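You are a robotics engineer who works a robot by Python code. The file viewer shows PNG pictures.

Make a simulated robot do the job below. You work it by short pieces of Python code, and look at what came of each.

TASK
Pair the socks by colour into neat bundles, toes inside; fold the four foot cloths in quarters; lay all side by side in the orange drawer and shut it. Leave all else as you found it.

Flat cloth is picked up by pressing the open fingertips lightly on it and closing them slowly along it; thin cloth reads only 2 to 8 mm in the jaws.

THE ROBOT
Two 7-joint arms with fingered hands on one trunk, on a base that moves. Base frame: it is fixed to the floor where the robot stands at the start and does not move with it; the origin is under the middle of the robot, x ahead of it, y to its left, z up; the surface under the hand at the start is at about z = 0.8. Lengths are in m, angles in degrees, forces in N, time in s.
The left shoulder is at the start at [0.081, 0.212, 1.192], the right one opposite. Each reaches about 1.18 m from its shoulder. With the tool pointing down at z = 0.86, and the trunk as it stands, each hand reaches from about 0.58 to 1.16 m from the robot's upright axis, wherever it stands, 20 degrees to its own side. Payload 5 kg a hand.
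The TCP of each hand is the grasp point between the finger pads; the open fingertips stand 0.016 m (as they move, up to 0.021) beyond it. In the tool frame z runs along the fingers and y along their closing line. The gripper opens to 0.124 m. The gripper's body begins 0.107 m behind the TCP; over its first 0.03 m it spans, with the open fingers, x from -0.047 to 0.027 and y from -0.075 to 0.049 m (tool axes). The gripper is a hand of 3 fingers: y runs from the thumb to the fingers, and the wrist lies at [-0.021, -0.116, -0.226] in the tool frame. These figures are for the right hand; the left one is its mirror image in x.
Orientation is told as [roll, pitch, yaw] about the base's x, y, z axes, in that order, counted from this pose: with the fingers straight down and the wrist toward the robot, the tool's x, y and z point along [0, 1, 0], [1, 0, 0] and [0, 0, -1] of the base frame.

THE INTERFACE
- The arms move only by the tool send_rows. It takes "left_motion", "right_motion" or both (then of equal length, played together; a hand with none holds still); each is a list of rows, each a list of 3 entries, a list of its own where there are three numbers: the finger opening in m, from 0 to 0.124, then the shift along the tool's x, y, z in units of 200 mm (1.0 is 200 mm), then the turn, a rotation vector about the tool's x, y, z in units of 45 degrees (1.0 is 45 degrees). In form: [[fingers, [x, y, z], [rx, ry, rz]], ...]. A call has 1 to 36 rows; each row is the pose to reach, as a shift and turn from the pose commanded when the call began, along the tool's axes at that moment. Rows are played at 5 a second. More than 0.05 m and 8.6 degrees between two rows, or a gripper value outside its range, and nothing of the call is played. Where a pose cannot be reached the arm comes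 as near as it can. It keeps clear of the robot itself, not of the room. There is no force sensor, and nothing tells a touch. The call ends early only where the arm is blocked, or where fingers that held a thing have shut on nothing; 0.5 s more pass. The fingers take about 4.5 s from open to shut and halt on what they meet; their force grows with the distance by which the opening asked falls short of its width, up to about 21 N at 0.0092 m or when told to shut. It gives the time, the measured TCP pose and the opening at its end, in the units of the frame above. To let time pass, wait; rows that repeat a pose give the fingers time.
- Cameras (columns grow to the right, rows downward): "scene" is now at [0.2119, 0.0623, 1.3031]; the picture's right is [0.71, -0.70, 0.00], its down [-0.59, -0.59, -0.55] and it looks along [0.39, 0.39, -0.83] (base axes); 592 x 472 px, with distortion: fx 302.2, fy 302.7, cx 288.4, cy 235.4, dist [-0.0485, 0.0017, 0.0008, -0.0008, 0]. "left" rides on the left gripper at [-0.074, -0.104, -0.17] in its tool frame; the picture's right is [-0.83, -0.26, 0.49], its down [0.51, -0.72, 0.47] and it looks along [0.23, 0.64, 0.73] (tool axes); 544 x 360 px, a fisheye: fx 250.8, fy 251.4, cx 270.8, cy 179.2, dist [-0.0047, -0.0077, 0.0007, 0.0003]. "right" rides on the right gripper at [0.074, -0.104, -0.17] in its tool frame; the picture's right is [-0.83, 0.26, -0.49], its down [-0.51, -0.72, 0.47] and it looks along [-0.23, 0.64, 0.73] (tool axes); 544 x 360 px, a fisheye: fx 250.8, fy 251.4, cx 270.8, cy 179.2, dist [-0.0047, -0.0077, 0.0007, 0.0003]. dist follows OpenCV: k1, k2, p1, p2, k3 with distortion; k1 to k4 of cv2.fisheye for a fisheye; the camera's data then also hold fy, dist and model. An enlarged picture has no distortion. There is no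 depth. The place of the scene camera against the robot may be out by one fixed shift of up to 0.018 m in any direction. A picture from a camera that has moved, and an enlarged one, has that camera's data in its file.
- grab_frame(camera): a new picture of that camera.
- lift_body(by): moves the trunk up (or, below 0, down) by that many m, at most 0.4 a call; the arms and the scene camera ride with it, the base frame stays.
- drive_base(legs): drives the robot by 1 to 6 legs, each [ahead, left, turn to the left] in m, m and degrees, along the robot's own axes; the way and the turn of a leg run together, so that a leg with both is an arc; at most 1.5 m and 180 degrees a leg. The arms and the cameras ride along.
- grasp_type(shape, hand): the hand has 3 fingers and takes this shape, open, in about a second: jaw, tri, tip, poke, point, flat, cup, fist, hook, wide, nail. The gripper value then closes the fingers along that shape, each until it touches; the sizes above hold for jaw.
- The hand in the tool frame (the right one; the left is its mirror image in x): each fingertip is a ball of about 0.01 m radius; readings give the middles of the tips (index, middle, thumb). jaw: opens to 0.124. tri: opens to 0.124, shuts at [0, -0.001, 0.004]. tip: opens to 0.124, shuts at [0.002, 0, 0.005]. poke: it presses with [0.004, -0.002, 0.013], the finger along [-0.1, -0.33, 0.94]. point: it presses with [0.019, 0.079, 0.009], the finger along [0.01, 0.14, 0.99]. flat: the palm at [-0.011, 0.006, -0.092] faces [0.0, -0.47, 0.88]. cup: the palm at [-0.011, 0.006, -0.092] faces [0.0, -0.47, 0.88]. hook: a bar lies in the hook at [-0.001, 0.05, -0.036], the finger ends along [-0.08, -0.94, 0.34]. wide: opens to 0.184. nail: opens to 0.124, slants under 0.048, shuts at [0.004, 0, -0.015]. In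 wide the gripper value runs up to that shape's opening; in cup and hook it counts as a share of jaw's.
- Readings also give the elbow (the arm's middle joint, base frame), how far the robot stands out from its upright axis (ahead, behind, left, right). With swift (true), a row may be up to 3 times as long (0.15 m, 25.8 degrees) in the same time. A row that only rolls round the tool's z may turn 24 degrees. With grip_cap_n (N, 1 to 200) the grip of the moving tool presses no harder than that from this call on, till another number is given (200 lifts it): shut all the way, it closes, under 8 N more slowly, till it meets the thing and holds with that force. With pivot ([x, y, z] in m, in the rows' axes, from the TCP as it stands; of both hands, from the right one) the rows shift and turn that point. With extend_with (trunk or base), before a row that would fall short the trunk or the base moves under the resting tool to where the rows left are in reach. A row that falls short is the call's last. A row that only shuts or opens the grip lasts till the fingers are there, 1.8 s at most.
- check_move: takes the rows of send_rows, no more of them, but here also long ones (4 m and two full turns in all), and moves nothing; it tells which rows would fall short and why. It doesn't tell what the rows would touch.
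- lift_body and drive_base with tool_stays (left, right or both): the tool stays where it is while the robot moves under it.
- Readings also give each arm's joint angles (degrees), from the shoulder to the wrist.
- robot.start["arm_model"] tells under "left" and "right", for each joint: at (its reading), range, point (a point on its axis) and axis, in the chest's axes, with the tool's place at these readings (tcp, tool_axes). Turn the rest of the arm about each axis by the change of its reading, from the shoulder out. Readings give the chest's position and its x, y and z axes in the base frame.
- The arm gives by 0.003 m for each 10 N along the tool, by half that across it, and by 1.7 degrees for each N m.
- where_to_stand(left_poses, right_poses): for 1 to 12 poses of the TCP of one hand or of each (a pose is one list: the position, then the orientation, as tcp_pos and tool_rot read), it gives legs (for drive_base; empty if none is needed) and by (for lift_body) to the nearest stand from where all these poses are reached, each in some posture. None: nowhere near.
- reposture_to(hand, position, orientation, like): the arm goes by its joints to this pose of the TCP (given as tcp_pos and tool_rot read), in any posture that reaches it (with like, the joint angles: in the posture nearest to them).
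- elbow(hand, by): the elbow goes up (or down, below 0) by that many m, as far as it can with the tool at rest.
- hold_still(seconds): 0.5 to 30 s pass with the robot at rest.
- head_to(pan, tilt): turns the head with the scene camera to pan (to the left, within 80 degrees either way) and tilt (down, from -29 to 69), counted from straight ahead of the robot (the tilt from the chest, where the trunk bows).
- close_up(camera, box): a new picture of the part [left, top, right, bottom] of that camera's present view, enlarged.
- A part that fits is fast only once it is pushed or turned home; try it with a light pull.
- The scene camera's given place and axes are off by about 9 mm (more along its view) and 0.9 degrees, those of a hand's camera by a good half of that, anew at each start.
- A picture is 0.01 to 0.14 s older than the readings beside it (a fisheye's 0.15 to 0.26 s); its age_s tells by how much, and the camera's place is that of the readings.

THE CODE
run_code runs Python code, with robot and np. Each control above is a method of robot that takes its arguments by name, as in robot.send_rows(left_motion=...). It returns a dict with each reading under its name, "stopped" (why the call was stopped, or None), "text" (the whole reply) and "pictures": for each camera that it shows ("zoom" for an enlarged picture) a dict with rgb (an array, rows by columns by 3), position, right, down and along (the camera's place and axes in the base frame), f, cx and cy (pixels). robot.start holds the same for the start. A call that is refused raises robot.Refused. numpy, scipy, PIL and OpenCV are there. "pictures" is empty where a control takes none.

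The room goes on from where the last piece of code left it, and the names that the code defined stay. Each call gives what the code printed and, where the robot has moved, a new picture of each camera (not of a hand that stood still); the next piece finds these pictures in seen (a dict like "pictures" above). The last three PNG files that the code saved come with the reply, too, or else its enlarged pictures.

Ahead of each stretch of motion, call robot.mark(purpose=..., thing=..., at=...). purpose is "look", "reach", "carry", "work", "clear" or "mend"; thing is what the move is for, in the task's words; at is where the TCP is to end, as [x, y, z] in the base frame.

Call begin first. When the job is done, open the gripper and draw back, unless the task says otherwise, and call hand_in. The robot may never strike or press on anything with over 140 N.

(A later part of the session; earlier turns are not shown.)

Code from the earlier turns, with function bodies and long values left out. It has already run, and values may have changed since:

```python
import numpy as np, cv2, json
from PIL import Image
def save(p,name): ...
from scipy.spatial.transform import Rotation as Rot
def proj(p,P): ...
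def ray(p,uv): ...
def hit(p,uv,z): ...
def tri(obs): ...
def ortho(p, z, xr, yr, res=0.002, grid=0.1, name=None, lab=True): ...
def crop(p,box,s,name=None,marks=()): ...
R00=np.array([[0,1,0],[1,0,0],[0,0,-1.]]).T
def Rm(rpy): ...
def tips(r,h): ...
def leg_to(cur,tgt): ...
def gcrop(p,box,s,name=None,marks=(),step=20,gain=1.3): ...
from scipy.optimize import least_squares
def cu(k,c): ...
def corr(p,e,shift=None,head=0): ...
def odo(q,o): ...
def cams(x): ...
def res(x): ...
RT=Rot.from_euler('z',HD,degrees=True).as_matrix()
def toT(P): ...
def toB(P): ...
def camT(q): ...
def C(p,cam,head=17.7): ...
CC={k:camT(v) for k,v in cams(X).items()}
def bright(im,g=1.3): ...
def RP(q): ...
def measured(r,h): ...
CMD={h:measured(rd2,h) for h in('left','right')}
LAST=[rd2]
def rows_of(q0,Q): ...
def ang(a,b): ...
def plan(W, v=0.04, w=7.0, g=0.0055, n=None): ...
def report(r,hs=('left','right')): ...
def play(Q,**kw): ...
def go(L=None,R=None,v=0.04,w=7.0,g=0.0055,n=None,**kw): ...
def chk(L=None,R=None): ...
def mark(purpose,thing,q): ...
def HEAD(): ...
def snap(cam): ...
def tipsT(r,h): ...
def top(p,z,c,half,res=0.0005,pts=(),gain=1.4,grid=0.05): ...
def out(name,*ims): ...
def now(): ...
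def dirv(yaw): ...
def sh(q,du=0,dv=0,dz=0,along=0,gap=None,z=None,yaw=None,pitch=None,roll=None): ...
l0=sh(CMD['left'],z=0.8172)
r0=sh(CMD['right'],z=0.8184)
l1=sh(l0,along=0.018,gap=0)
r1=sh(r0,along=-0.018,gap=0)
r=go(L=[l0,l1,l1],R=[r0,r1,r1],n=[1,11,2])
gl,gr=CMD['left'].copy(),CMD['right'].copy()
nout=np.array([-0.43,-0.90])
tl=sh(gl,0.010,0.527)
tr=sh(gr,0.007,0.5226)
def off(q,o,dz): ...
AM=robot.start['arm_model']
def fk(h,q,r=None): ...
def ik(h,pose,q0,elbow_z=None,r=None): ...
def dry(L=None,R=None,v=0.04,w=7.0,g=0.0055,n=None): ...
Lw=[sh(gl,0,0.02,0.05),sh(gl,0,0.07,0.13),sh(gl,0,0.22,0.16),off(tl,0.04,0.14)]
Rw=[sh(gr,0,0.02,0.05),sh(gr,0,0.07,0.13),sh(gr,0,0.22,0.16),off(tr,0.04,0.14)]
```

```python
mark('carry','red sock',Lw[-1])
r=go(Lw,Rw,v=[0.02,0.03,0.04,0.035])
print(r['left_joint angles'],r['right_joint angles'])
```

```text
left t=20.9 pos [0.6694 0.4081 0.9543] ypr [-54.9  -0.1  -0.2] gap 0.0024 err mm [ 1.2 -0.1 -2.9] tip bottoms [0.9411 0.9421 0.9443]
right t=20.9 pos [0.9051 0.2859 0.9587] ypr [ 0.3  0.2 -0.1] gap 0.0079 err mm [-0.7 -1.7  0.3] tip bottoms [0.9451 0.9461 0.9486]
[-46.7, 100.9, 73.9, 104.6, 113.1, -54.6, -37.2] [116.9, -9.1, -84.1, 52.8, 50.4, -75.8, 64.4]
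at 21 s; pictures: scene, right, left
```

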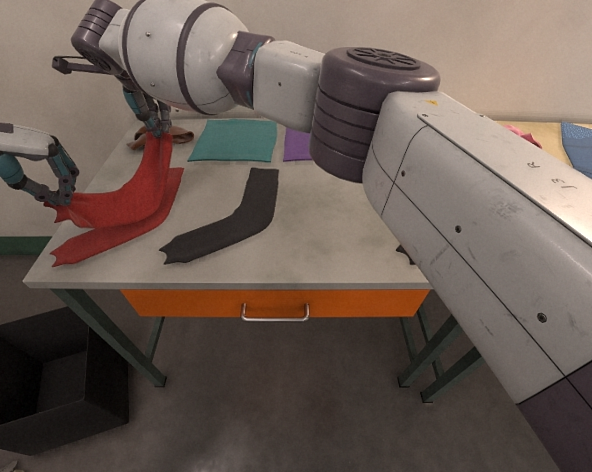

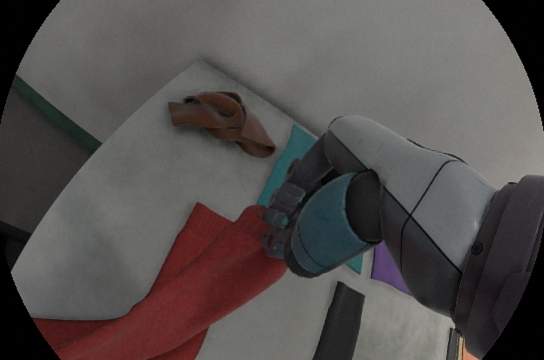

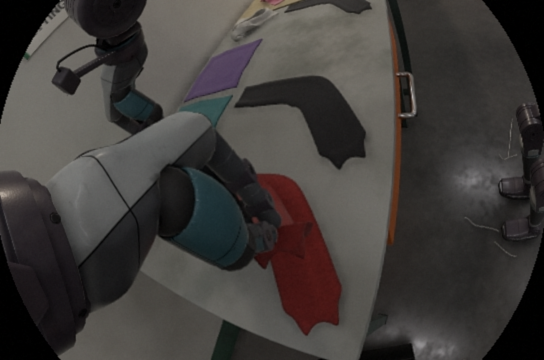

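```python
V4=now(); raw4=dict(seen); rd4=r
def zoom(cam,box,name=None,gain=1.3):
    z=robot.close_up(camera=cam,box=box)['pictures']['zoom']; q=C(z,cam,HEAD())
    if name: Image.fromarray(bright(z['rgb'],gain)).save(name)
    return q
z1=zoom('scene',[20,100,220,280],'a.png'); z2=zoom('left',[200,150,380,340],'b.png',1.8)
```

```text
at 23 s; pictures: a.png, b.png
```

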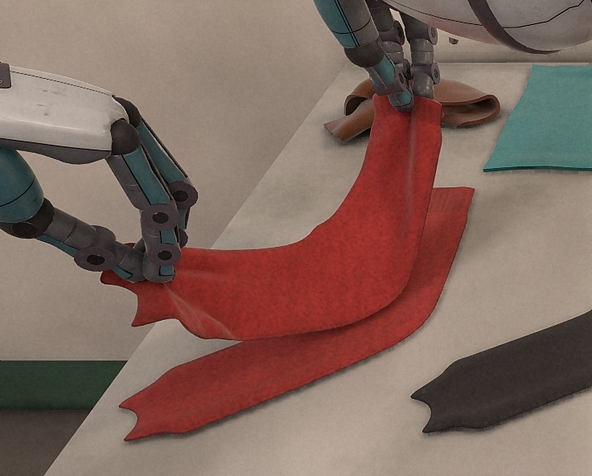

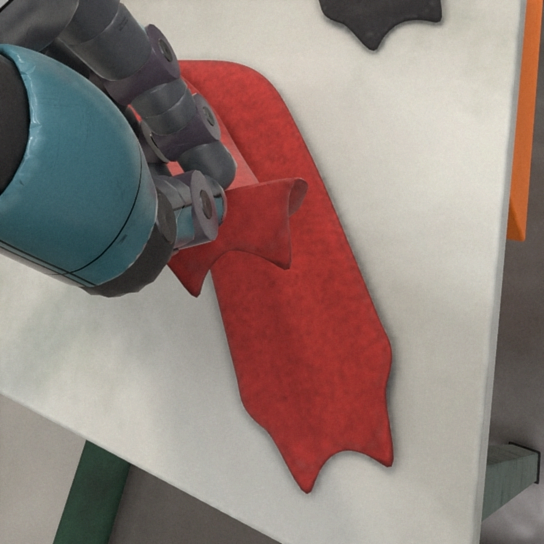

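```python
def mask(p,col):
    hsv=cv2.cvtColor(cv2.GaussianBlur(p['rgb'],(3,3),0),cv2.COLOR_RGB2HSV).astype(int); h,s,v=hsv[...,0],hsv[...,1],hsv[...,2]
    if col=='red': return ((h<6)|(h>172))&(s>110)
    if col=='black': return v<75
    if col=='teal': return (h>70)&(h<100)&(s>45)
    if col=='purple': return (h>125)&(h<165)&(s>55)
def outline(p,col,z,seed,res=0.001,xr=(0.55,1.32),yr=(-0.6,0.6)):
    im=ortho(p,z,xr,yr,res,lab=False); m=mask({'rgb':im},col).astype(np.uint8)
    cs,_=cv2.findContours(m,cv2.RETR_EXTERNAL,cv2.CHAIN_APPROX_NONE)
    s=((yr[1]-seed[1])/res,(xr[1]-seed[0])/res); c=max(cs,key=lambda c:cv2.pointPolygonTest(c,s,True))[:,0]
    return np.c_[xr[1]-c[:,1]*res,yr[1]-c[:,0]*res,np.full(len(c),z)]
o_r1=outline(CC['S2'],'red',0.798,(0.8,0.32))
a=tl[:3].copy(); b=tr[:3].copy(); a[2]=b[2]=0.798; ax=(b-a)/np.linalg.norm(b-a)
im=bright(z1['rgb']).copy()
for th,c in((60,(0,255,0)),(75,(255,255,0)),(90,(0,255,255))):
    P=Rot.from_rotvec(ax*np.radians(th)).apply(o_r1-a)+a+(CMD['left'][:3]-tl[:3])+[0,0,0.004]
    for u in proj(z1,P[::6]): cv2.circle(im,(int(u[0]),int(u[1])),1,c,-1)
    print(th,P[P[:,2].argmin()])
out('a.png',im)
```

```text
60 [0.7619 0.2985 0.8459]
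75 [0.774  0.3223 0.8349]
90 [0.787  0.3479 0.8311]
at 23 s; pictures: a.png
```

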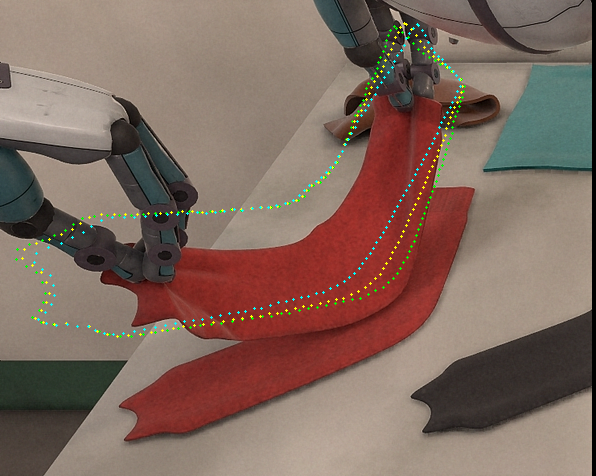

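```python
mark('carry','red sock',off(tl,0.015,0.04))
Lw=[off(tl,0.058,0.12),off(tl,0.045,0.08),off(tl,0.018,0.04)]; Rw=[off(tr,0.058,0.12),off(tr,0.045,0.08),off(tr,0.018,0.04)]
if dry(Lw,Rw,v=0.018): r=go(Lw,Rw,v=0.018)
z1=zoom('scene',[20,130,220,290],'a.png')
```

```text
7 rows: every row is in reach
left t=25.1 pos [0.6786 0.4288 0.8543] ypr [-54.8  -0.1  -0.2] gap 0.0024 err mm [ 1.   0.7 -2.9] tip bottoms [0.8411 0.8421 0.8443]
right t=25.1 pos [0.914  0.3082 0.8588] ypr [0.4 0.2 0. ] gap 0.0079 err mm [-1.3  0.8  0.4] tip bottoms [0.8453 0.8462 0.8487]
at 25 s; pictures: scene, right, left, a.png
```

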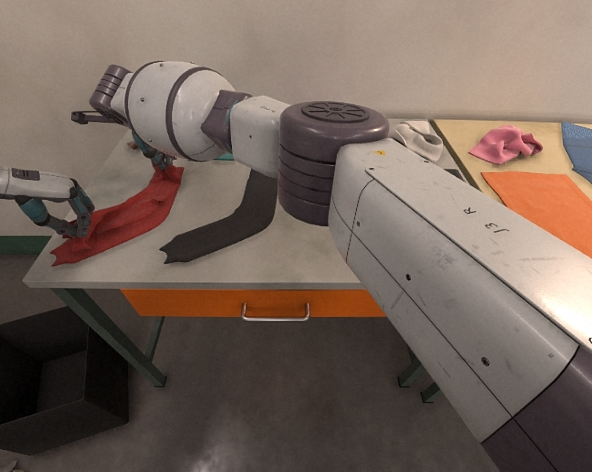

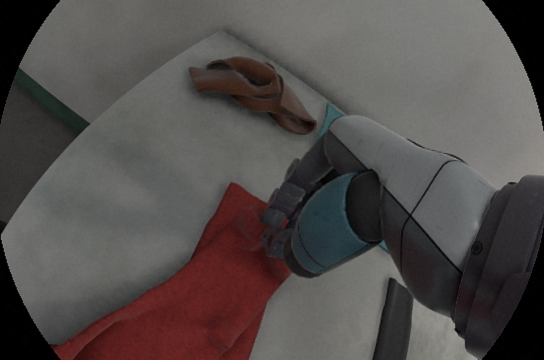

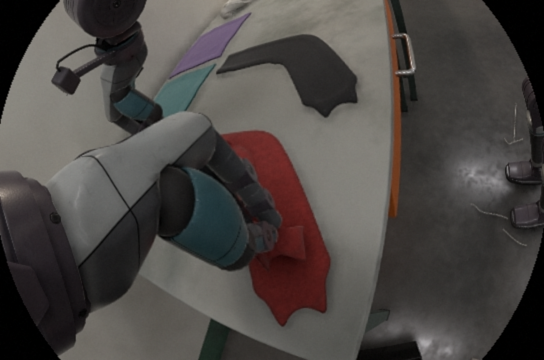

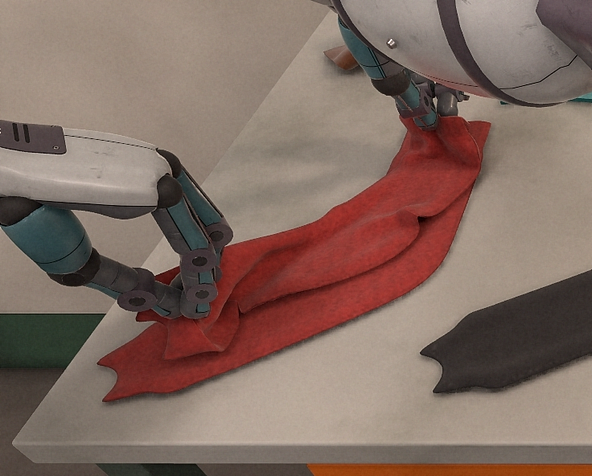

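```python
mark('mend','red sock',off(tl,0.11,0.145))
Lw=[off(tl,0.035,0.13),off(tl,0.075,0.155),off(tl,0.11,0.148)]; Rw=[off(tr,0.035,0.13),off(tr,0.075,0.155),off(tr,0.11,0.145)]
if dry(Lw,Rw,v=0.022): r=go(Lw,Rw,v=0.022)
z1=zoom('scene',[20,100,240,290],'a.png')
```

```text
8 rows: every row is in reach
left t=27.8 pos [0.639  0.3452 0.9624] ypr [-54.9  -0.1  -0.2] gap 0.0024 err mm [ 1.  -0.1 -2.8] tip bottoms [0.9492 0.9502 0.9524]
right t=27.8 pos [0.8751 0.2245 0.9645] ypr [0.4 0.2 0. ] gap 0.0079 err mm [-0.6 -0.1  1.1] tip bottoms [0.951  0.9519 0.9544]
at 28 s; pictures: scene, right, left, a.png
```

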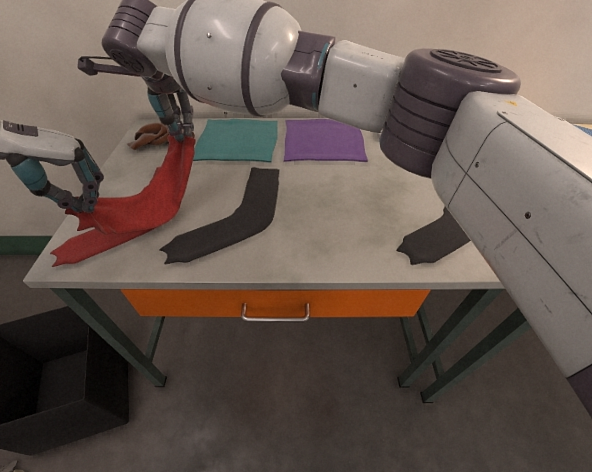

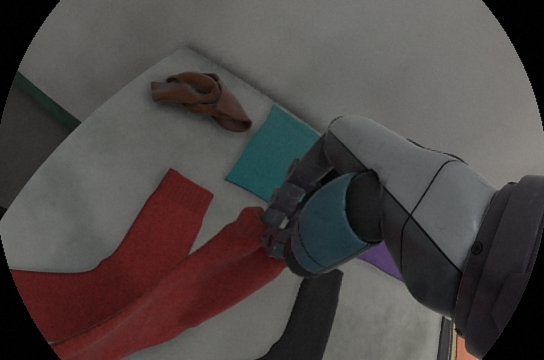

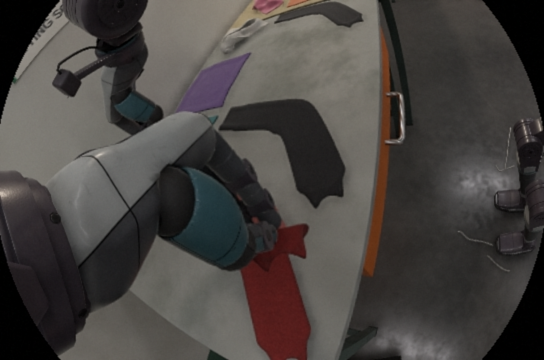

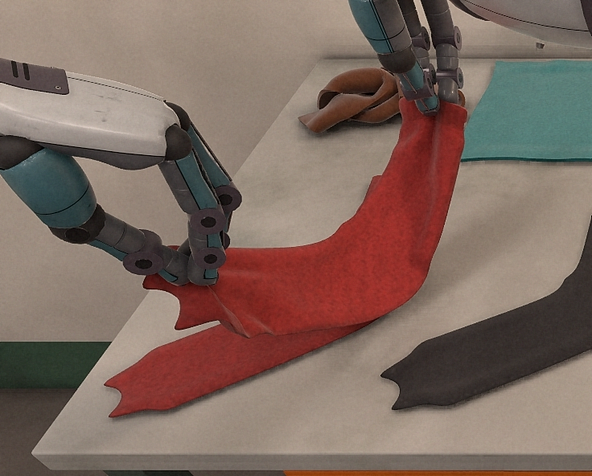

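```python
mark('carry','red sock',off(tl,0.0,0.016))
pth=[(0.106,0.122),(0.08,0.092),(0.04,0.055),(0.0,0.016)]
Lw=[off(tl,o,d+0.003) for o,d in pth]; Rw=[off(tr,o,d) for o,d in pth]
if dry(Lw,Rw,v=0.018): r=go(Lw,Rw,v=0.018)
z1=zoom('scene',[20,130,220,290],'a.png')
```

```text
10 rows: every row is in reach
left t=31.0 pos [0.6871 0.4445 0.8331] ypr [-54.9  -0.1  -0.3] gap 0.0024 err mm [ 1.8  0.3 -3.1] tip bottoms [0.82   0.8208 0.8231]
right t=31.0 pos [0.9216 0.3233 0.8351] ypr [ 0.4  0.3 -0.1] gap 0.0079 err mm [-1.4 -0.3  0.7] tip bottoms [0.8215 0.8225 0.825 ]
at 31 s; pictures: scene, right, left, a.png
```

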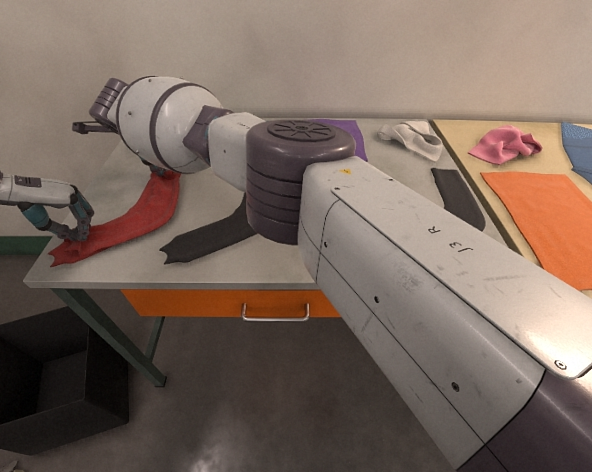

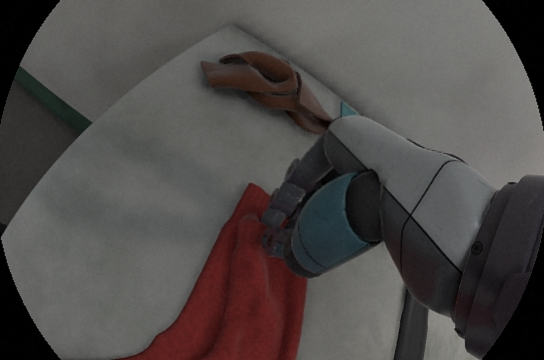

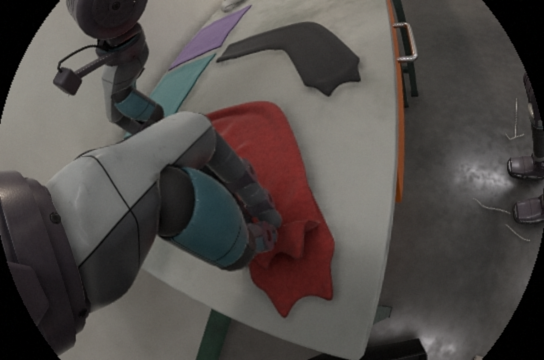

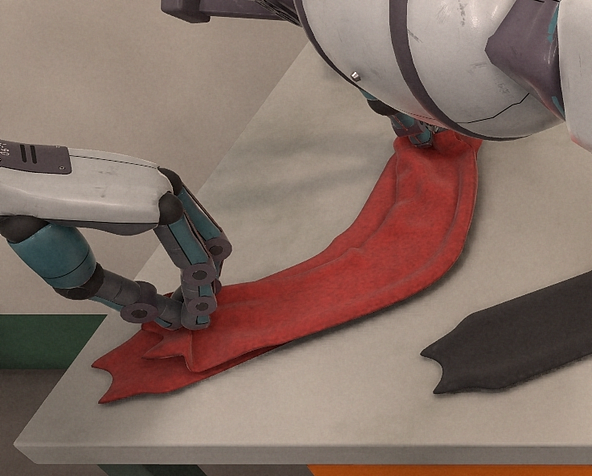

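```python
mark('clear','red sock',sh(tl,dz=0.05,along=-0.02))
l0=sh(tl,dz=0.007); r0=sh(tr,dz=0.004)
l1=sh(l0,along=-0.022,gap=0.05); r1=sh(r0,along=0.022,gap=0.05)
r=go(L=[l0,l1,sh(l1,dz=0.045)],R=[r0,r1,sh(r1,dz=0.045)],n=[2,10,3])
z1=zoom('scene',[20,130,220,290],'a.png')
print(r['left_joint angles'],r['right_joint angles'])
```

```text
left t=35.3 pos [0.6741 0.462  0.8661] ypr [-54.8   0.   -0.2] gap 0.0502 err mm [ 1.4 -0.2 -3.1] tip bottoms [0.8511 0.853  0.8525]
right t=35.3 pos [0.9444 0.3235 0.8682] ypr [0.4 0.2 0. ] gap 0.0487 err mm [-0.6 -0.1  0.8] tip bottoms [0.8533 0.8527 0.8554]
[-41.9, 101.8, 57.4, 97.8, 120.8, -46.9, -51.3] [112.4, -22.6, -87.0, 24.9, 51.5, -62.2, 55.6]
at 35 s; pictures: scene, right, left, a.png
```

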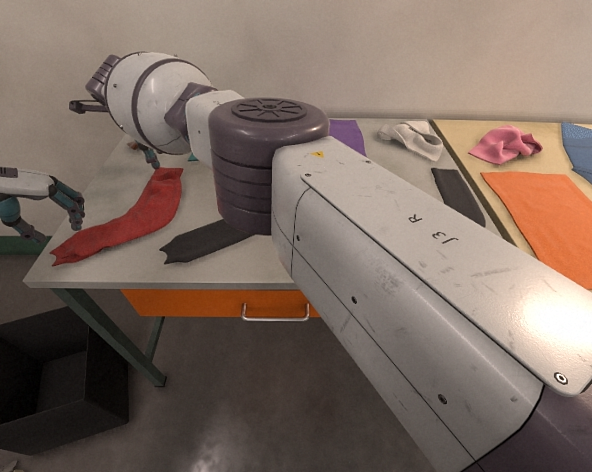

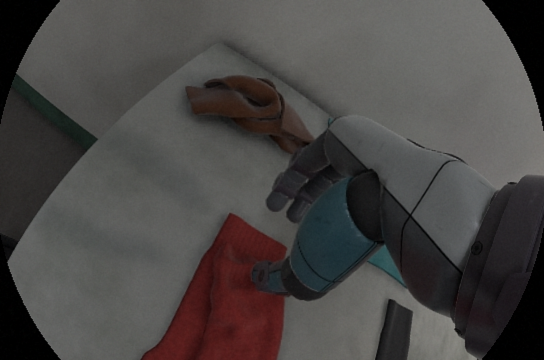

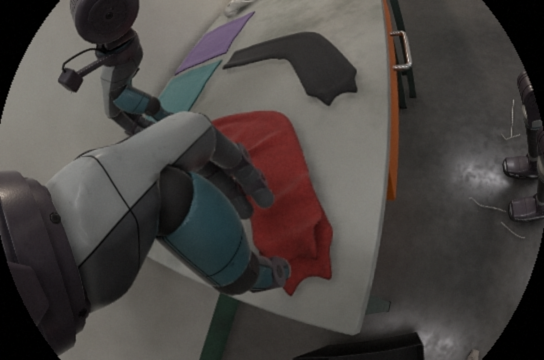

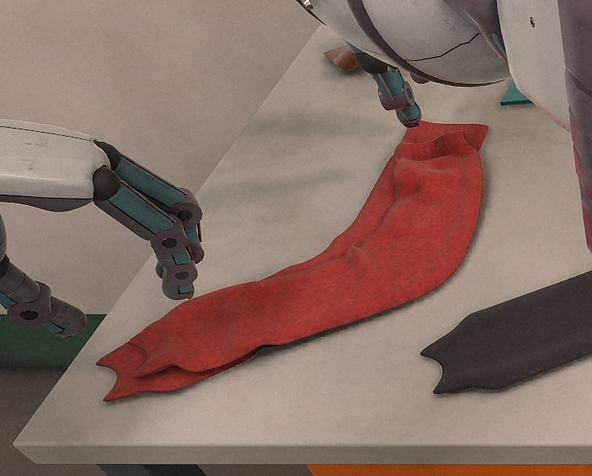

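```python
V=now()
zl=zoom('left',[190,100,370,310]); zr=zoom('right',[130,190,320,360])
out('a.png',bright(zl['rgb'],1.6),bright(zr['rgb'],2.0))
out('b.png',top(z1,0.804,(0.81,0.39),(0.22,0.17),0.0006,gain=1.3),top(V['left'],0.804,(0.72,0.42),0.14,gain=1.6))
```

```text
at 35 s; pictures: a.png, b.png
```

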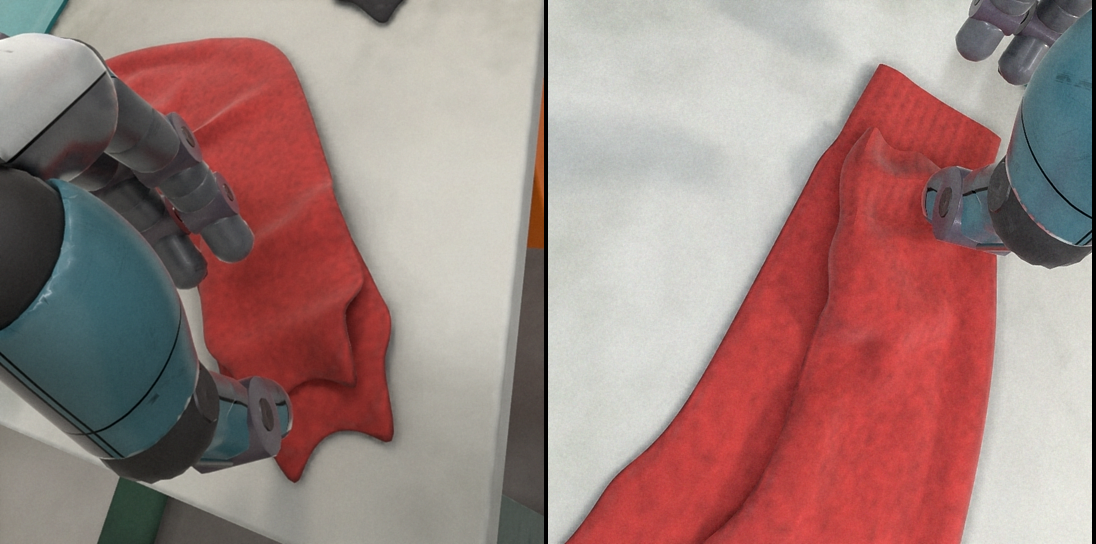

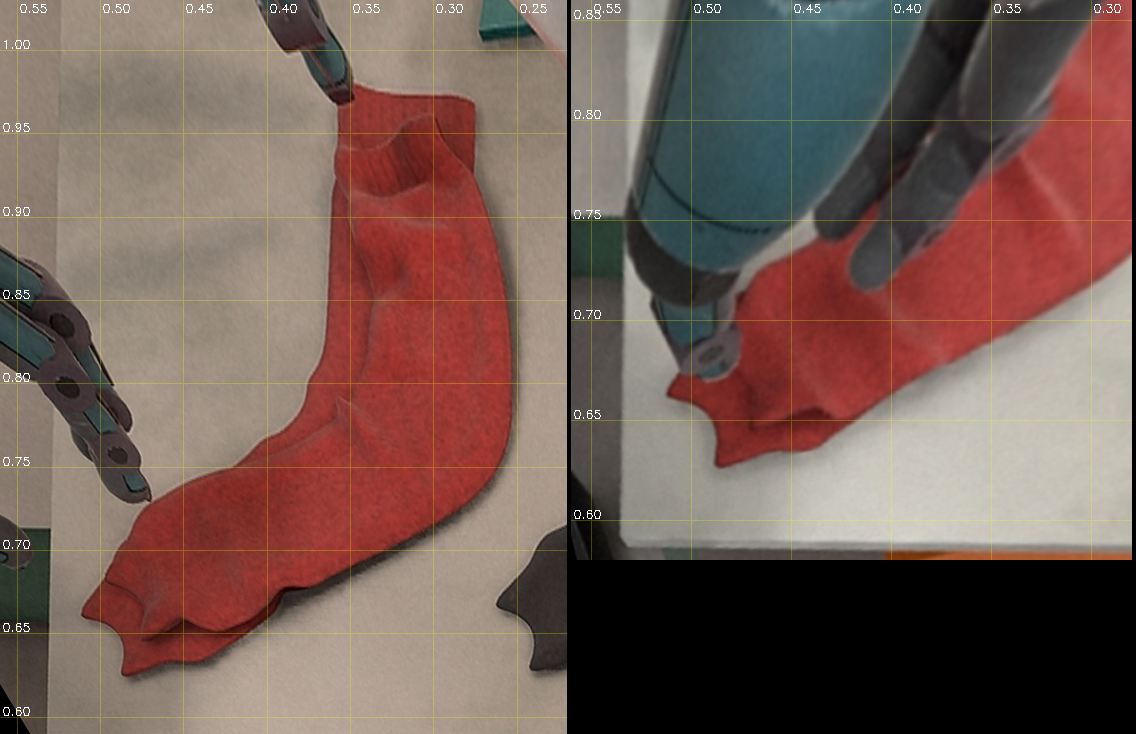

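```python
qc=np.array(LAST[0]['left_joint angles'])
tgt=np.array([0.668,0.468,0.885,-55,0,0,0.05])
for ez in(0.95,1.0,1.05,1.1,1.15):
    q,e,el=ik('left',tgt,np.array([70,60,-60,100,100,-60,-20.]),ez)
    path=np.array([fk('left',qc+(q-qc)*s)[0] for s in np.linspace(0,1,21)])
    print(ez,q,e,el,'min',path.min(0),'max',path.max(0))
```

```text
0.95 [ 50.1  55.9  -0.6  98.7  84.9 -86.7 -41.8] 0.0 [0.207 0.605 0.95 ] min [0.5834 0.4626 0.8666] max [0.6747 0.6114 0.9063]
1.0 [ 51.4  63.6  -9.   98.7  91.4 -78.4 -41.5] 0.0 [0.194 0.635 1.   ] min [0.598  0.4626 0.8666] max [0.6747 0.5946 0.9023]
1.05 [ 55.8  70.4 -19.6  98.7  97.5 -70.9 -42.1] 0.0 [0.188 0.656 1.05 ] min [0.6097 0.4626 0.8666] max [0.6747 0.5809 0.8992]
1.1 [ 66.7  76.3 -36.3  98.7 103.7 -63.8 -43.6] 0.0 [0.186 0.669 1.1  ] min [0.618  0.4626 0.8666] max [0.6747 0.5709 0.8965]
1.15 [ 92.1  80.4 -67.2  98.7 110.3 -57.2 -45.9] 0.0 [0.189 0.675 1.15 ] min [0.62   0.4626 0.8666] max [0.6747 0.5681 0.8942]
at 35 s; pictures: none, as the robot has not moved
```

```python
Rw=[[0.92,0.26,0.895,0,0,0,0.05],[0.91,-0.2,0.90,-3,0,0,0.045],[0.925,-0.477,0.885,-5,0,0,0.04]]
mark('reach','black sock',Rw[-1])
if dry(R=Rw,v=0.045): r=go(R=Rw,v=0.045)
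def rpy_of(q): return [float(a) for a in Rot.from_matrix(RT@RP(q)@R00.T).as_euler('xyz',degrees=True)]
def repost(h,q,like):
    r=robot.reposture_to(hand=h,position=[float(a) for a in toB(np.array(q[:3]))],orientation=rpy_of(np.array(q,float)),like=[float(a) for a in like])
    CMD[h][:6]=q[:6]; report(r,[h]); print(r[h+'_joint angles']); return r
tgt=np.array([0.666,0.468,0.875,-55,0,0,0.05])
mark('reach','red socks',tgt)
r=repost('left',tgt,[56,70,-20,99,97,-71,-42])
```

```text
19 rows: every row is in reach
right t=40.3 pos [ 0.9251 -0.476   0.8838] ypr [-5.   0.2  0.1] gap 0.0408 err mm [ 0.1  1.  -1.2] tip bottoms [0.8682 0.8694 0.8713]
left t=46.4 pos [0.6664 0.4683 0.8745] ypr [-54.8   0.2  -0.1] gap 0.0502 err mm [ 0.4  0.3 -0.5] tip bottoms [0.8594 0.8614 0.861 ]
[55.2, 70.6, -20.5, 98.6, 97.4, -69.7, -42.3]
at 46 s; pictures: scene, right, left
```

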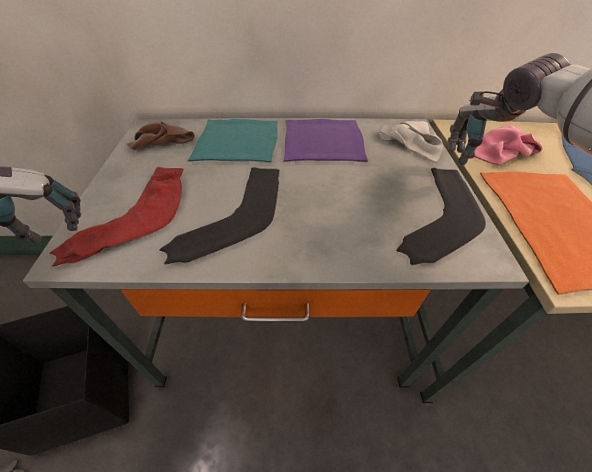

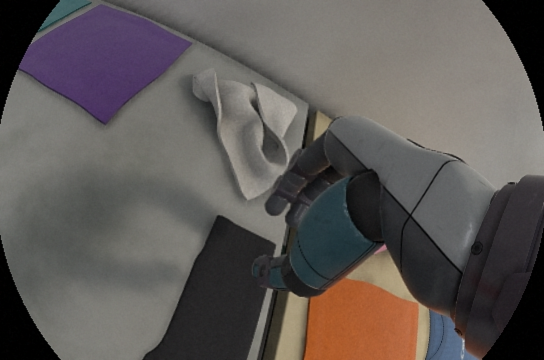

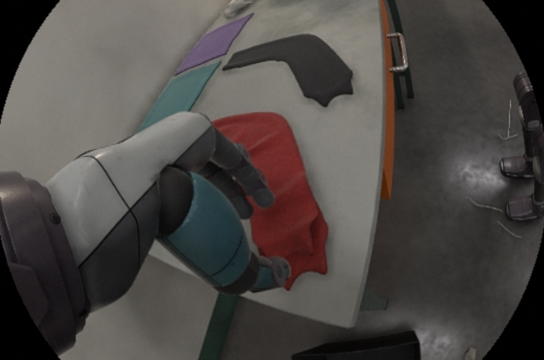

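```python
V=now(); raw5=dict(seen); rd5=r
zl=zoom('left',[190,100,370,310]); zs=zoom('scene',[30,150,200,285])
tp=[np.r_[t,0.01] for t in tipsT(r,'left')]
out('a.png',top(zl,0.802,(0.70,0.43),0.12,0.0004,pts=tp,gain=1.3),top(zs,0.802,(0.81,0.39),(0.21,0.16),0.0006,pts=tp,gain=1.3))
```

```text
at 46 s; pictures: a.png
```

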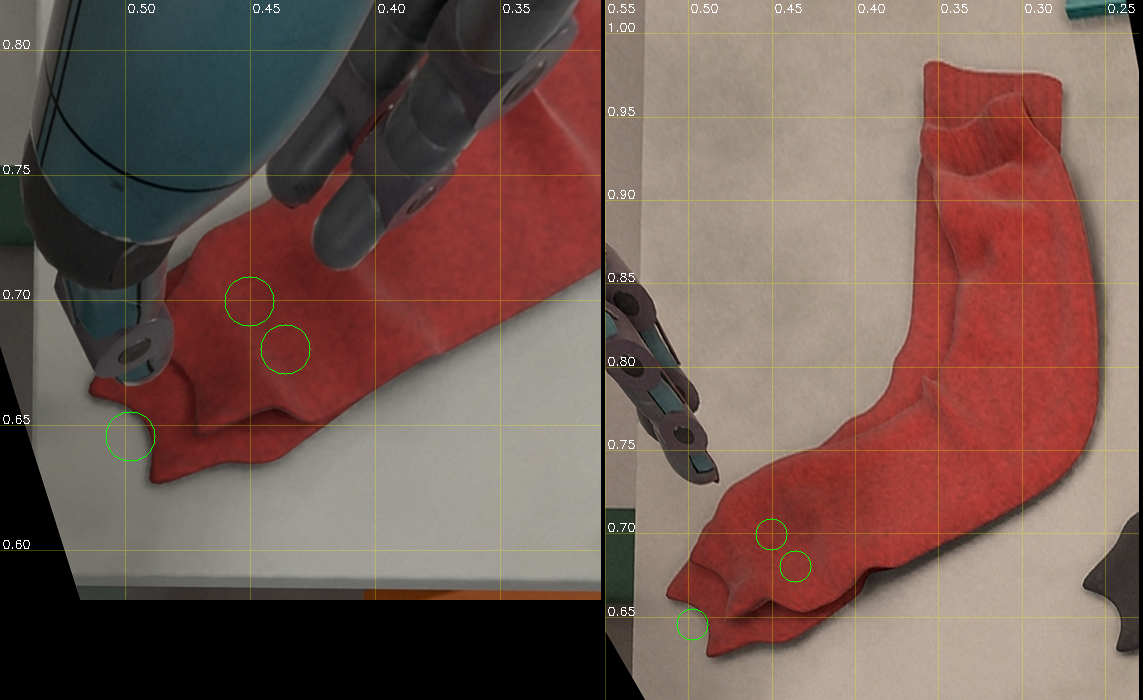

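```python
def pinch(h,q,side,thing,gap=None,shift=None,pre=(),v=0.014):
    # q: pose with the tips pressed on; side +1: fingers stay, thumb comes; -1: thumb stays; 0: both come
    q=np.array(q,float); s=side*(shift if shift is not None else (q[6]-0.012)/2)
    q1=sh(q,along=s,gap=0); mark('reach',thing,q1)
    k='L' if h=='left' else 'R'
    Q1=plan({h:list(pre)+[q]},v=v)[h]; keep=CMD[h].copy(); CMD[h]=q.copy()
    Q2=plan({h:[q1,q1]},n=[int(np.ceil(q[6]/0.0047)),2])[h]; CMD[h]=keep
    return play({h:np.vstack([Q1,Q2])})
q=[0.678,0.4535,0.8185,-55,-2,0,0.05]
r=pinch('left',q,+1,'red socks',pre=[sh(q,dz=0.02)])
zl=zoom('left',[200,150,380,340],'a.png',1.5)
```

```text
left t=50.4 pos [0.6889 0.4382 0.8208] ypr [-55.   -2.    0.1] gap 0.0043 err mm [0.  0.2 2.3] tip bottoms [0.8066 0.8082 0.8078]
at 51 s; pictures: scene, left, a.png
```

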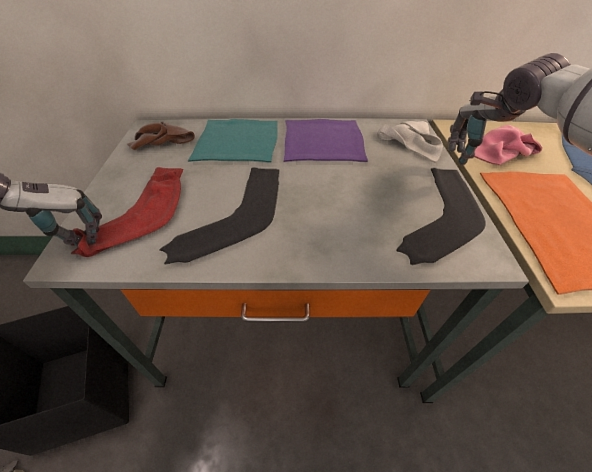

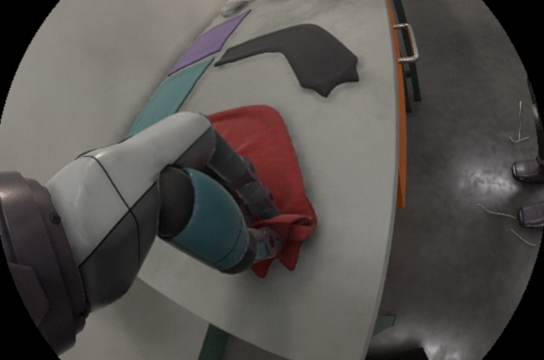

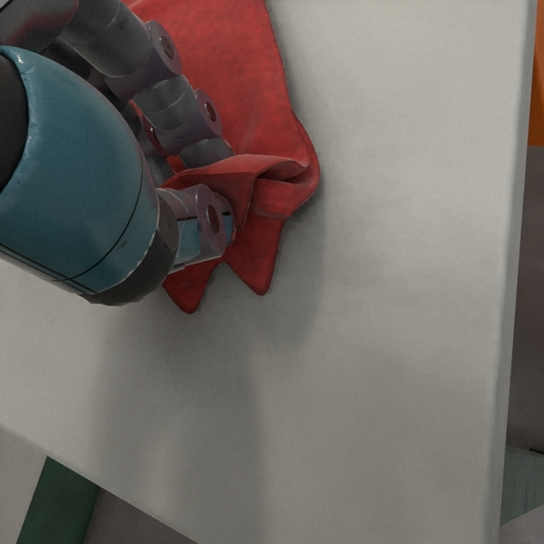

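```python
Lw=[[0.703,0.418,0.858,-52,8,0,0],[0.745,0.367,0.888,-44,22,0,0],[0.788,0.335,0.868,-37,35,0,0],[0.806,0.324,0.840,-34,40,0,0]]
mark('work','red socks',Lw[-1])
if dry(L=Lw,v=0.018,w=5): r=go(L=Lw,v=0.018,w=5)
print(r['left_joint angles'])
zs=zoom('scene',[70,140,220,270]); zl=zoom('left',[200,150,420,360])
out('a.png',bright(zs['rgb']),bright(zl['rgb']))
```

```text
12 rows: every row is in reach
left t=53.6 pos [0.8055 0.3237 0.8411] ypr [-34.   40.1   0.2] gap 0.0026 err mm [-0.5 -0.3  1.1] tip bottoms [0.8215 0.8228 0.8354]
[92.6, 35.0, -51.2, 69.9, 60.1, -104.0, -10.0]
at 54 s; pictures: scene, left, a.png
```

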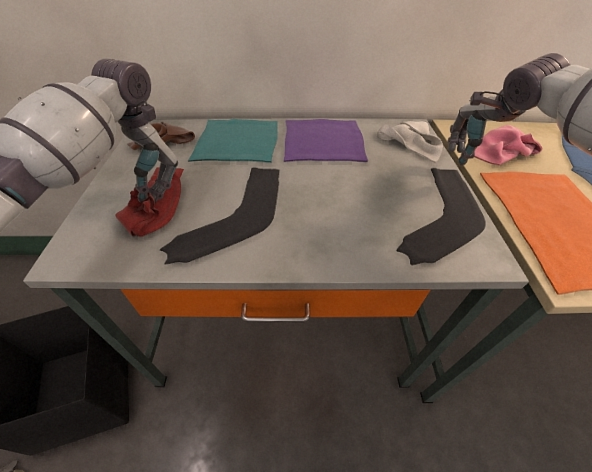

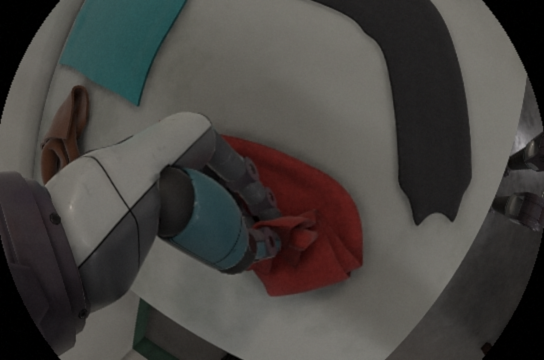

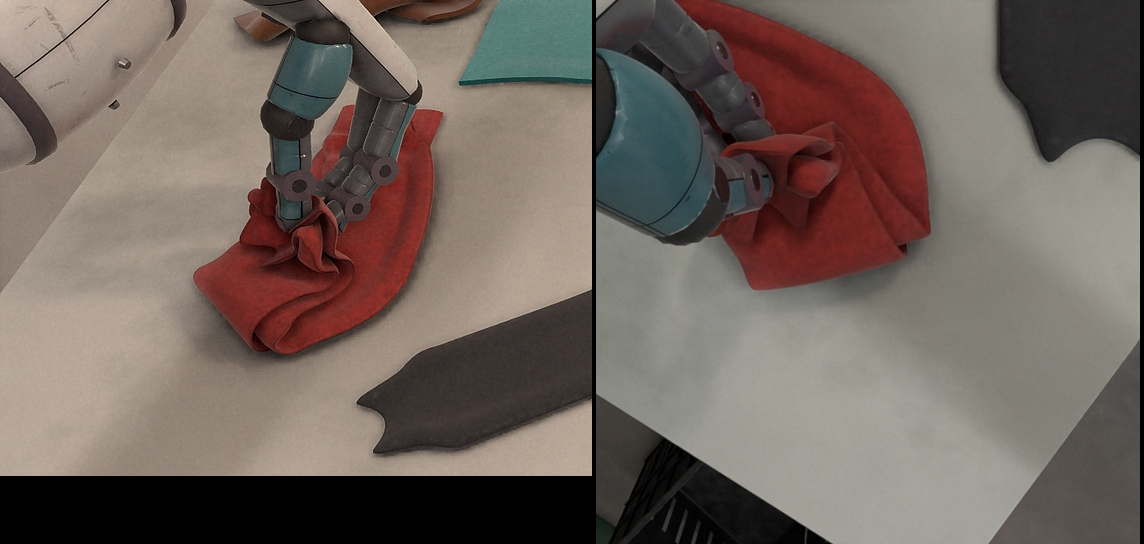

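```python
c=CMD['left']
a=sh(c,dv=-0.004,dz=-0.002,along=0.002,gap=0.012); b=sh(a,dz=0.006,along=0.002,gap=0.03)
Lw=[a,b,sh(b,dz=0.04,along=0.022,pitch=33,gap=0.038),[0.90,0.315,0.89,-10,10,0,0.05],[0.932,0.318,0.868,0,2,0,0.052]]
mark('clear','red socks',Lw[-1])
if dry(L=Lw,v=[0.02,0.02,0.02,0.03,0.02]): r=go(L=Lw,v=[0.02,0.02,0.02,0.03,0.02])
V=now()
zs=zoom('scene',[70,140,220,270]); zl=zoom('left',[200,150,420,360])
tp=[np.r_[t,0.01] for t in tipsT(r,'left')]
out('a.png',bright(zs['rgb']),bright(zl['rgb']))
out('b.png',top(zs,0.808,(0.85,0.33),(0.16,0.12),0.0005,pts=tp,gain=1.3),top(zl,0.805,(0.9,0.32),0.12,0.0004,pts=tp,gain=1.3))
```

```text
15 rows: every row is in reach
left t=58.2 pos [0.932  0.318  0.8669] ypr [ 0.1  2.1 -0.2] gap 0.0516 err mm [ 0.  -0.  -1.1] tip bottoms [0.8502 0.8506 0.8558]
at 58 s; pictures: scene, left, a.png, b.png
```

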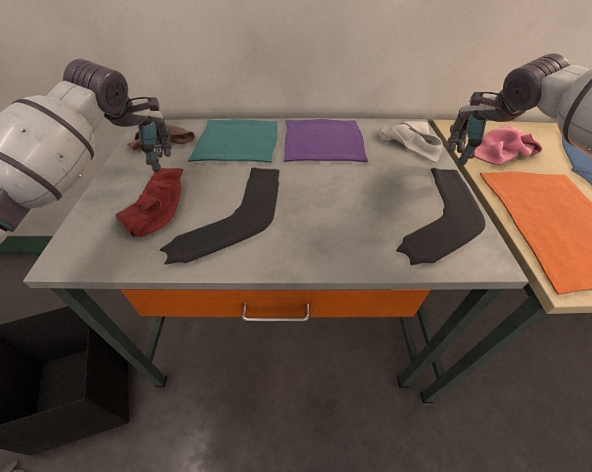

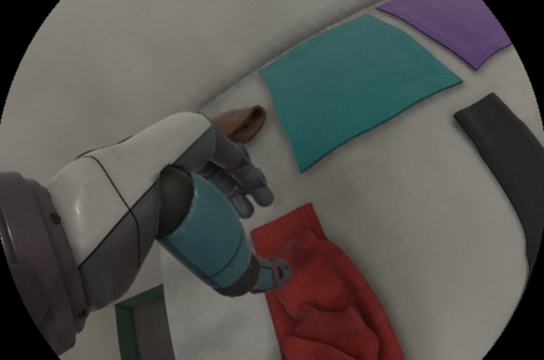

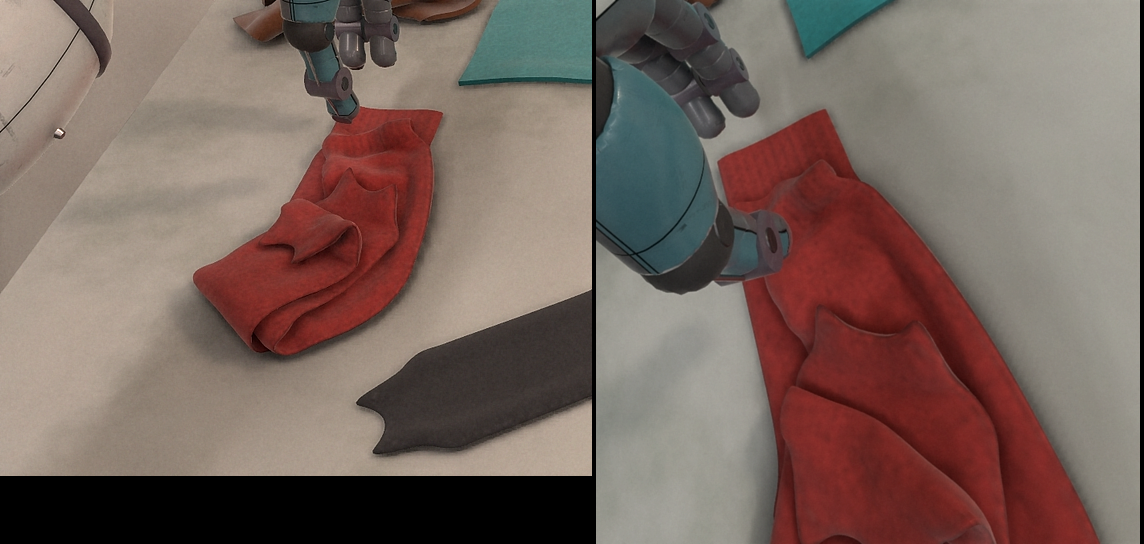

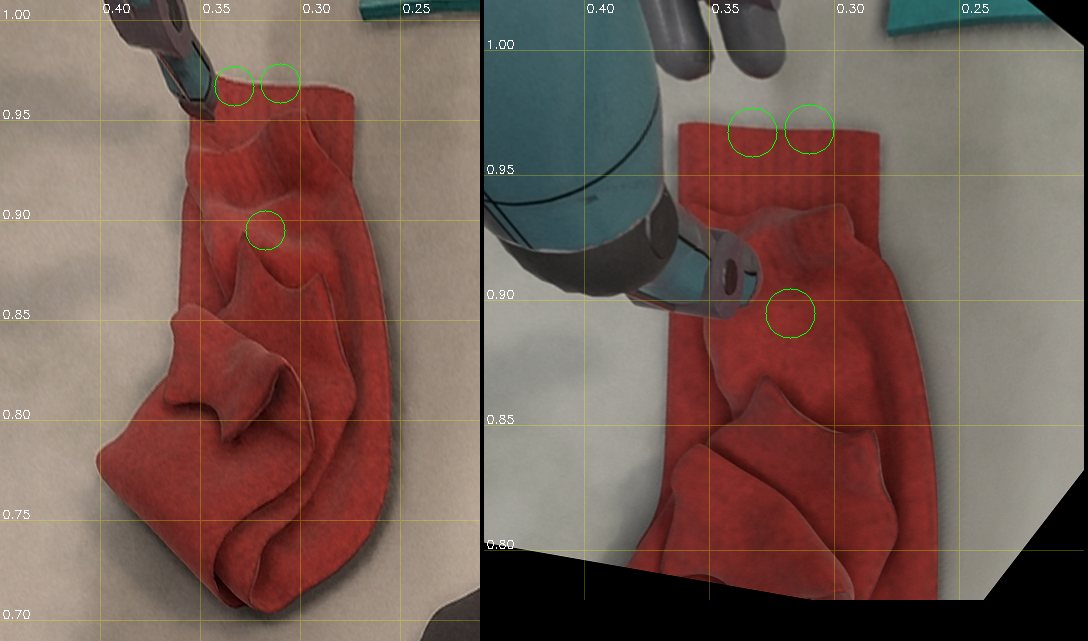

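```python
q=[0.930,0.318,0.8185,0,2,0,0.044]
r=pinch('left',q,-1,'red socks',pre=[sh(q,dz=0.02)])
zl=zoom('left',[200,150,380,340],'a.png',1.5)
```

```text
left t=62.7 pos [0.9141 0.3189 0.8215] ypr [ 0.2  2.1 -0.2] gap 0.0000 err mm [0.1 0.9 3. ] tip bottoms [0.807  0.8071 0.8085]
at 63 s; pictures: scene, left, a.png
```

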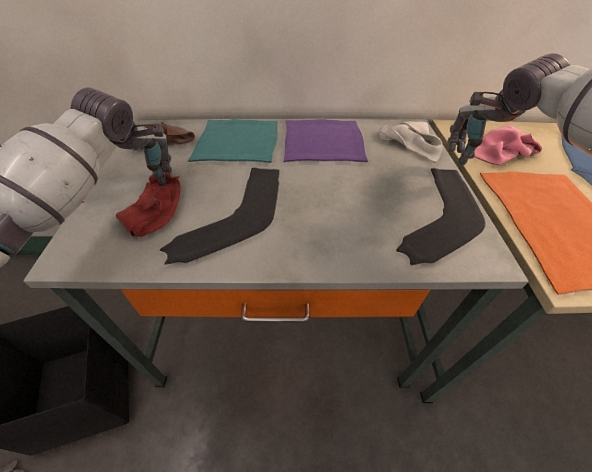

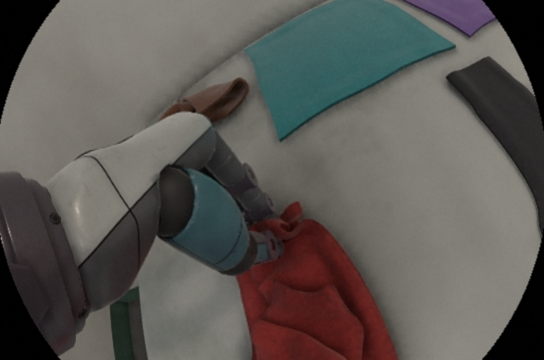

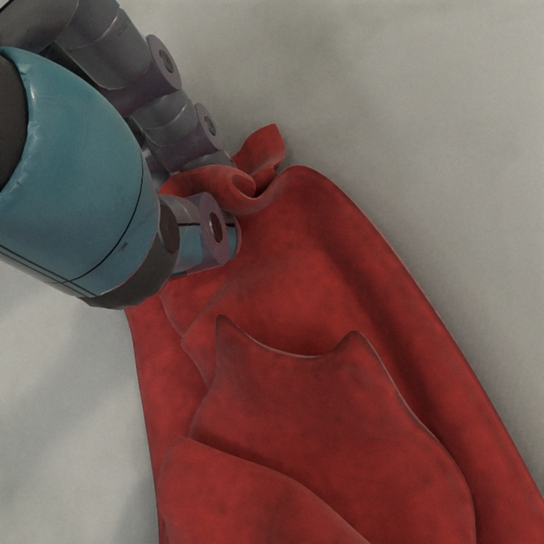

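```python
Lw=[[0.900,0.319,0.858,-2,-6,0,0],[0.848,0.324,0.888,-6,-18,0,0],[0.795,0.330,0.876,-10,-29,0,0],[0.764,0.334,0.852,-12,-35,0,0]]
mark('work','red socks',Lw[-1])
if dry(L=Lw,v=0.018,w=5): r=go(L=Lw,v=0.018,w=5)
print(r['left_joint angles'])
zs=zoom('scene',[70,140,220,270]); zl=zoom('left',[180,110,420,340])
out('a.png',bright(zs['rgb']),bright(zl['rgb']))
```

```text
11 rows: every row is in reach
left t=65.4 pos [0.7637 0.3346 0.8524] ypr [-11.8 -35.1  -0.1] gap 0.0000 err mm [-0.3  0.6  0.4] tip bottoms [0.8418 0.8408 0.8317]
[40.2, 58.8, -20.0, 115.7, 18.8, -31.3, 42.2]
at 65 s; pictures: scene, left, a.png
```

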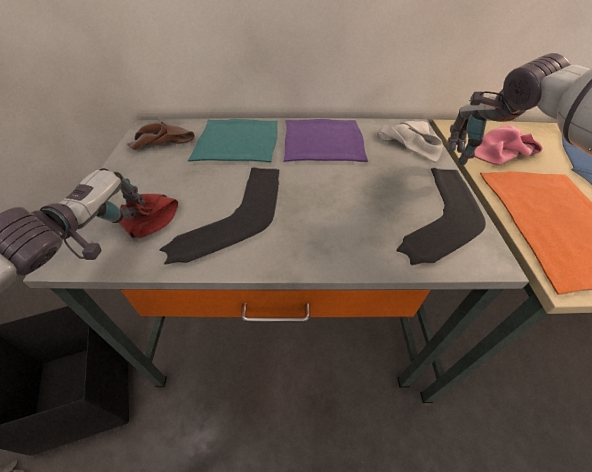

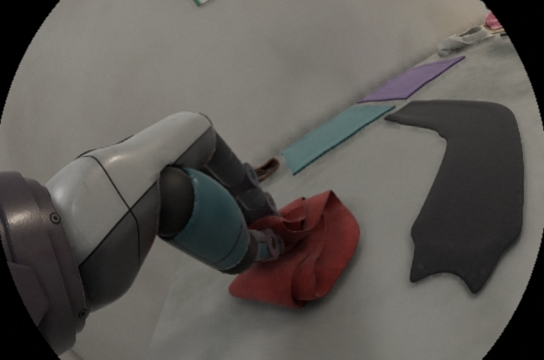

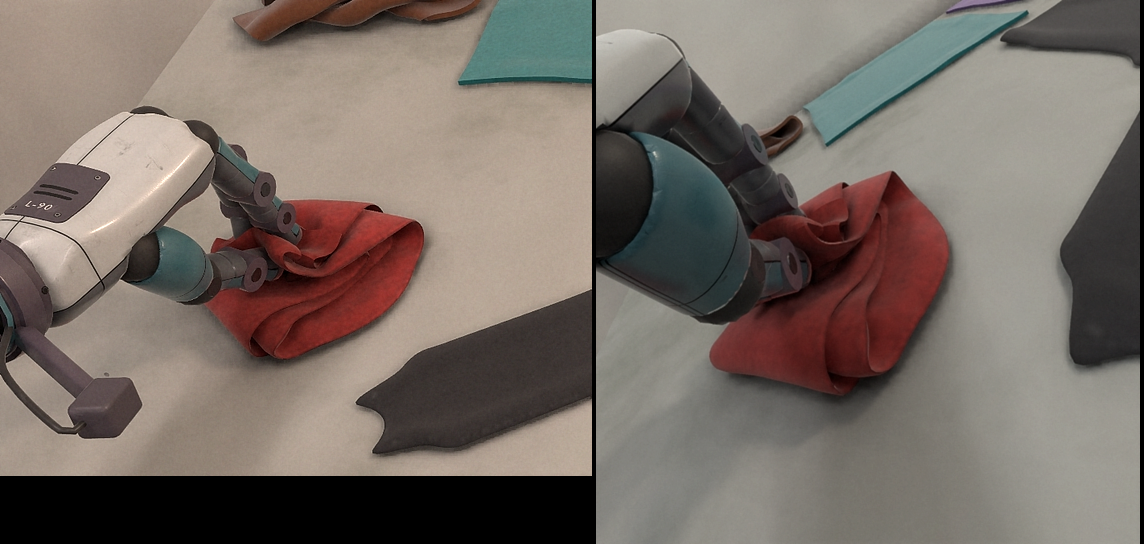

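```python
c=CMD['left']
a=sh(c,dz=-0.003,along=-0.005,gap=0.012); b=sh(a,dz=0.001,along=-0.006,gap=0.026,pitch=-30); d=sh(b,along=-0.04,dz=-0.003,pitch=-22,gap=0.03)
Lw=[a,b,d,sh(d,dz=0.05,along=-0.01,pitch=-10,gap=0.04,yaw=-20)]
mark('clear','red socks',Lw[-1])
if dry(L=Lw,v=[0.02,0.02,0.014,0.02]): r=go(L=Lw,v=[0.02,0.02,0.014,0.02])
zs=zoom('scene',[70,140,220,270]); zl=zoom('left',[180,80,420,310])
out('a.png',bright(zs['rgb']),bright(zl['rgb']))
out('b.png',top(zs,0.812,(0.79,0.33),(0.12,0.12),0.0004,gain=1.3),top(zl,0.812,(0.79,0.33),0.12,0.0004,gain=1.3))
```

```text
11 rows: every row is in reach
left t=68.1 pos [0.7042 0.3472 0.8964] ypr [-20.1  -9.7   0.2] gap 0.0384 err mm [-0.1  0.6 -0.6] tip bottoms [0.8863 0.8872 0.8775]
at 68 s; pictures: scene, left, a.png, b.png
```

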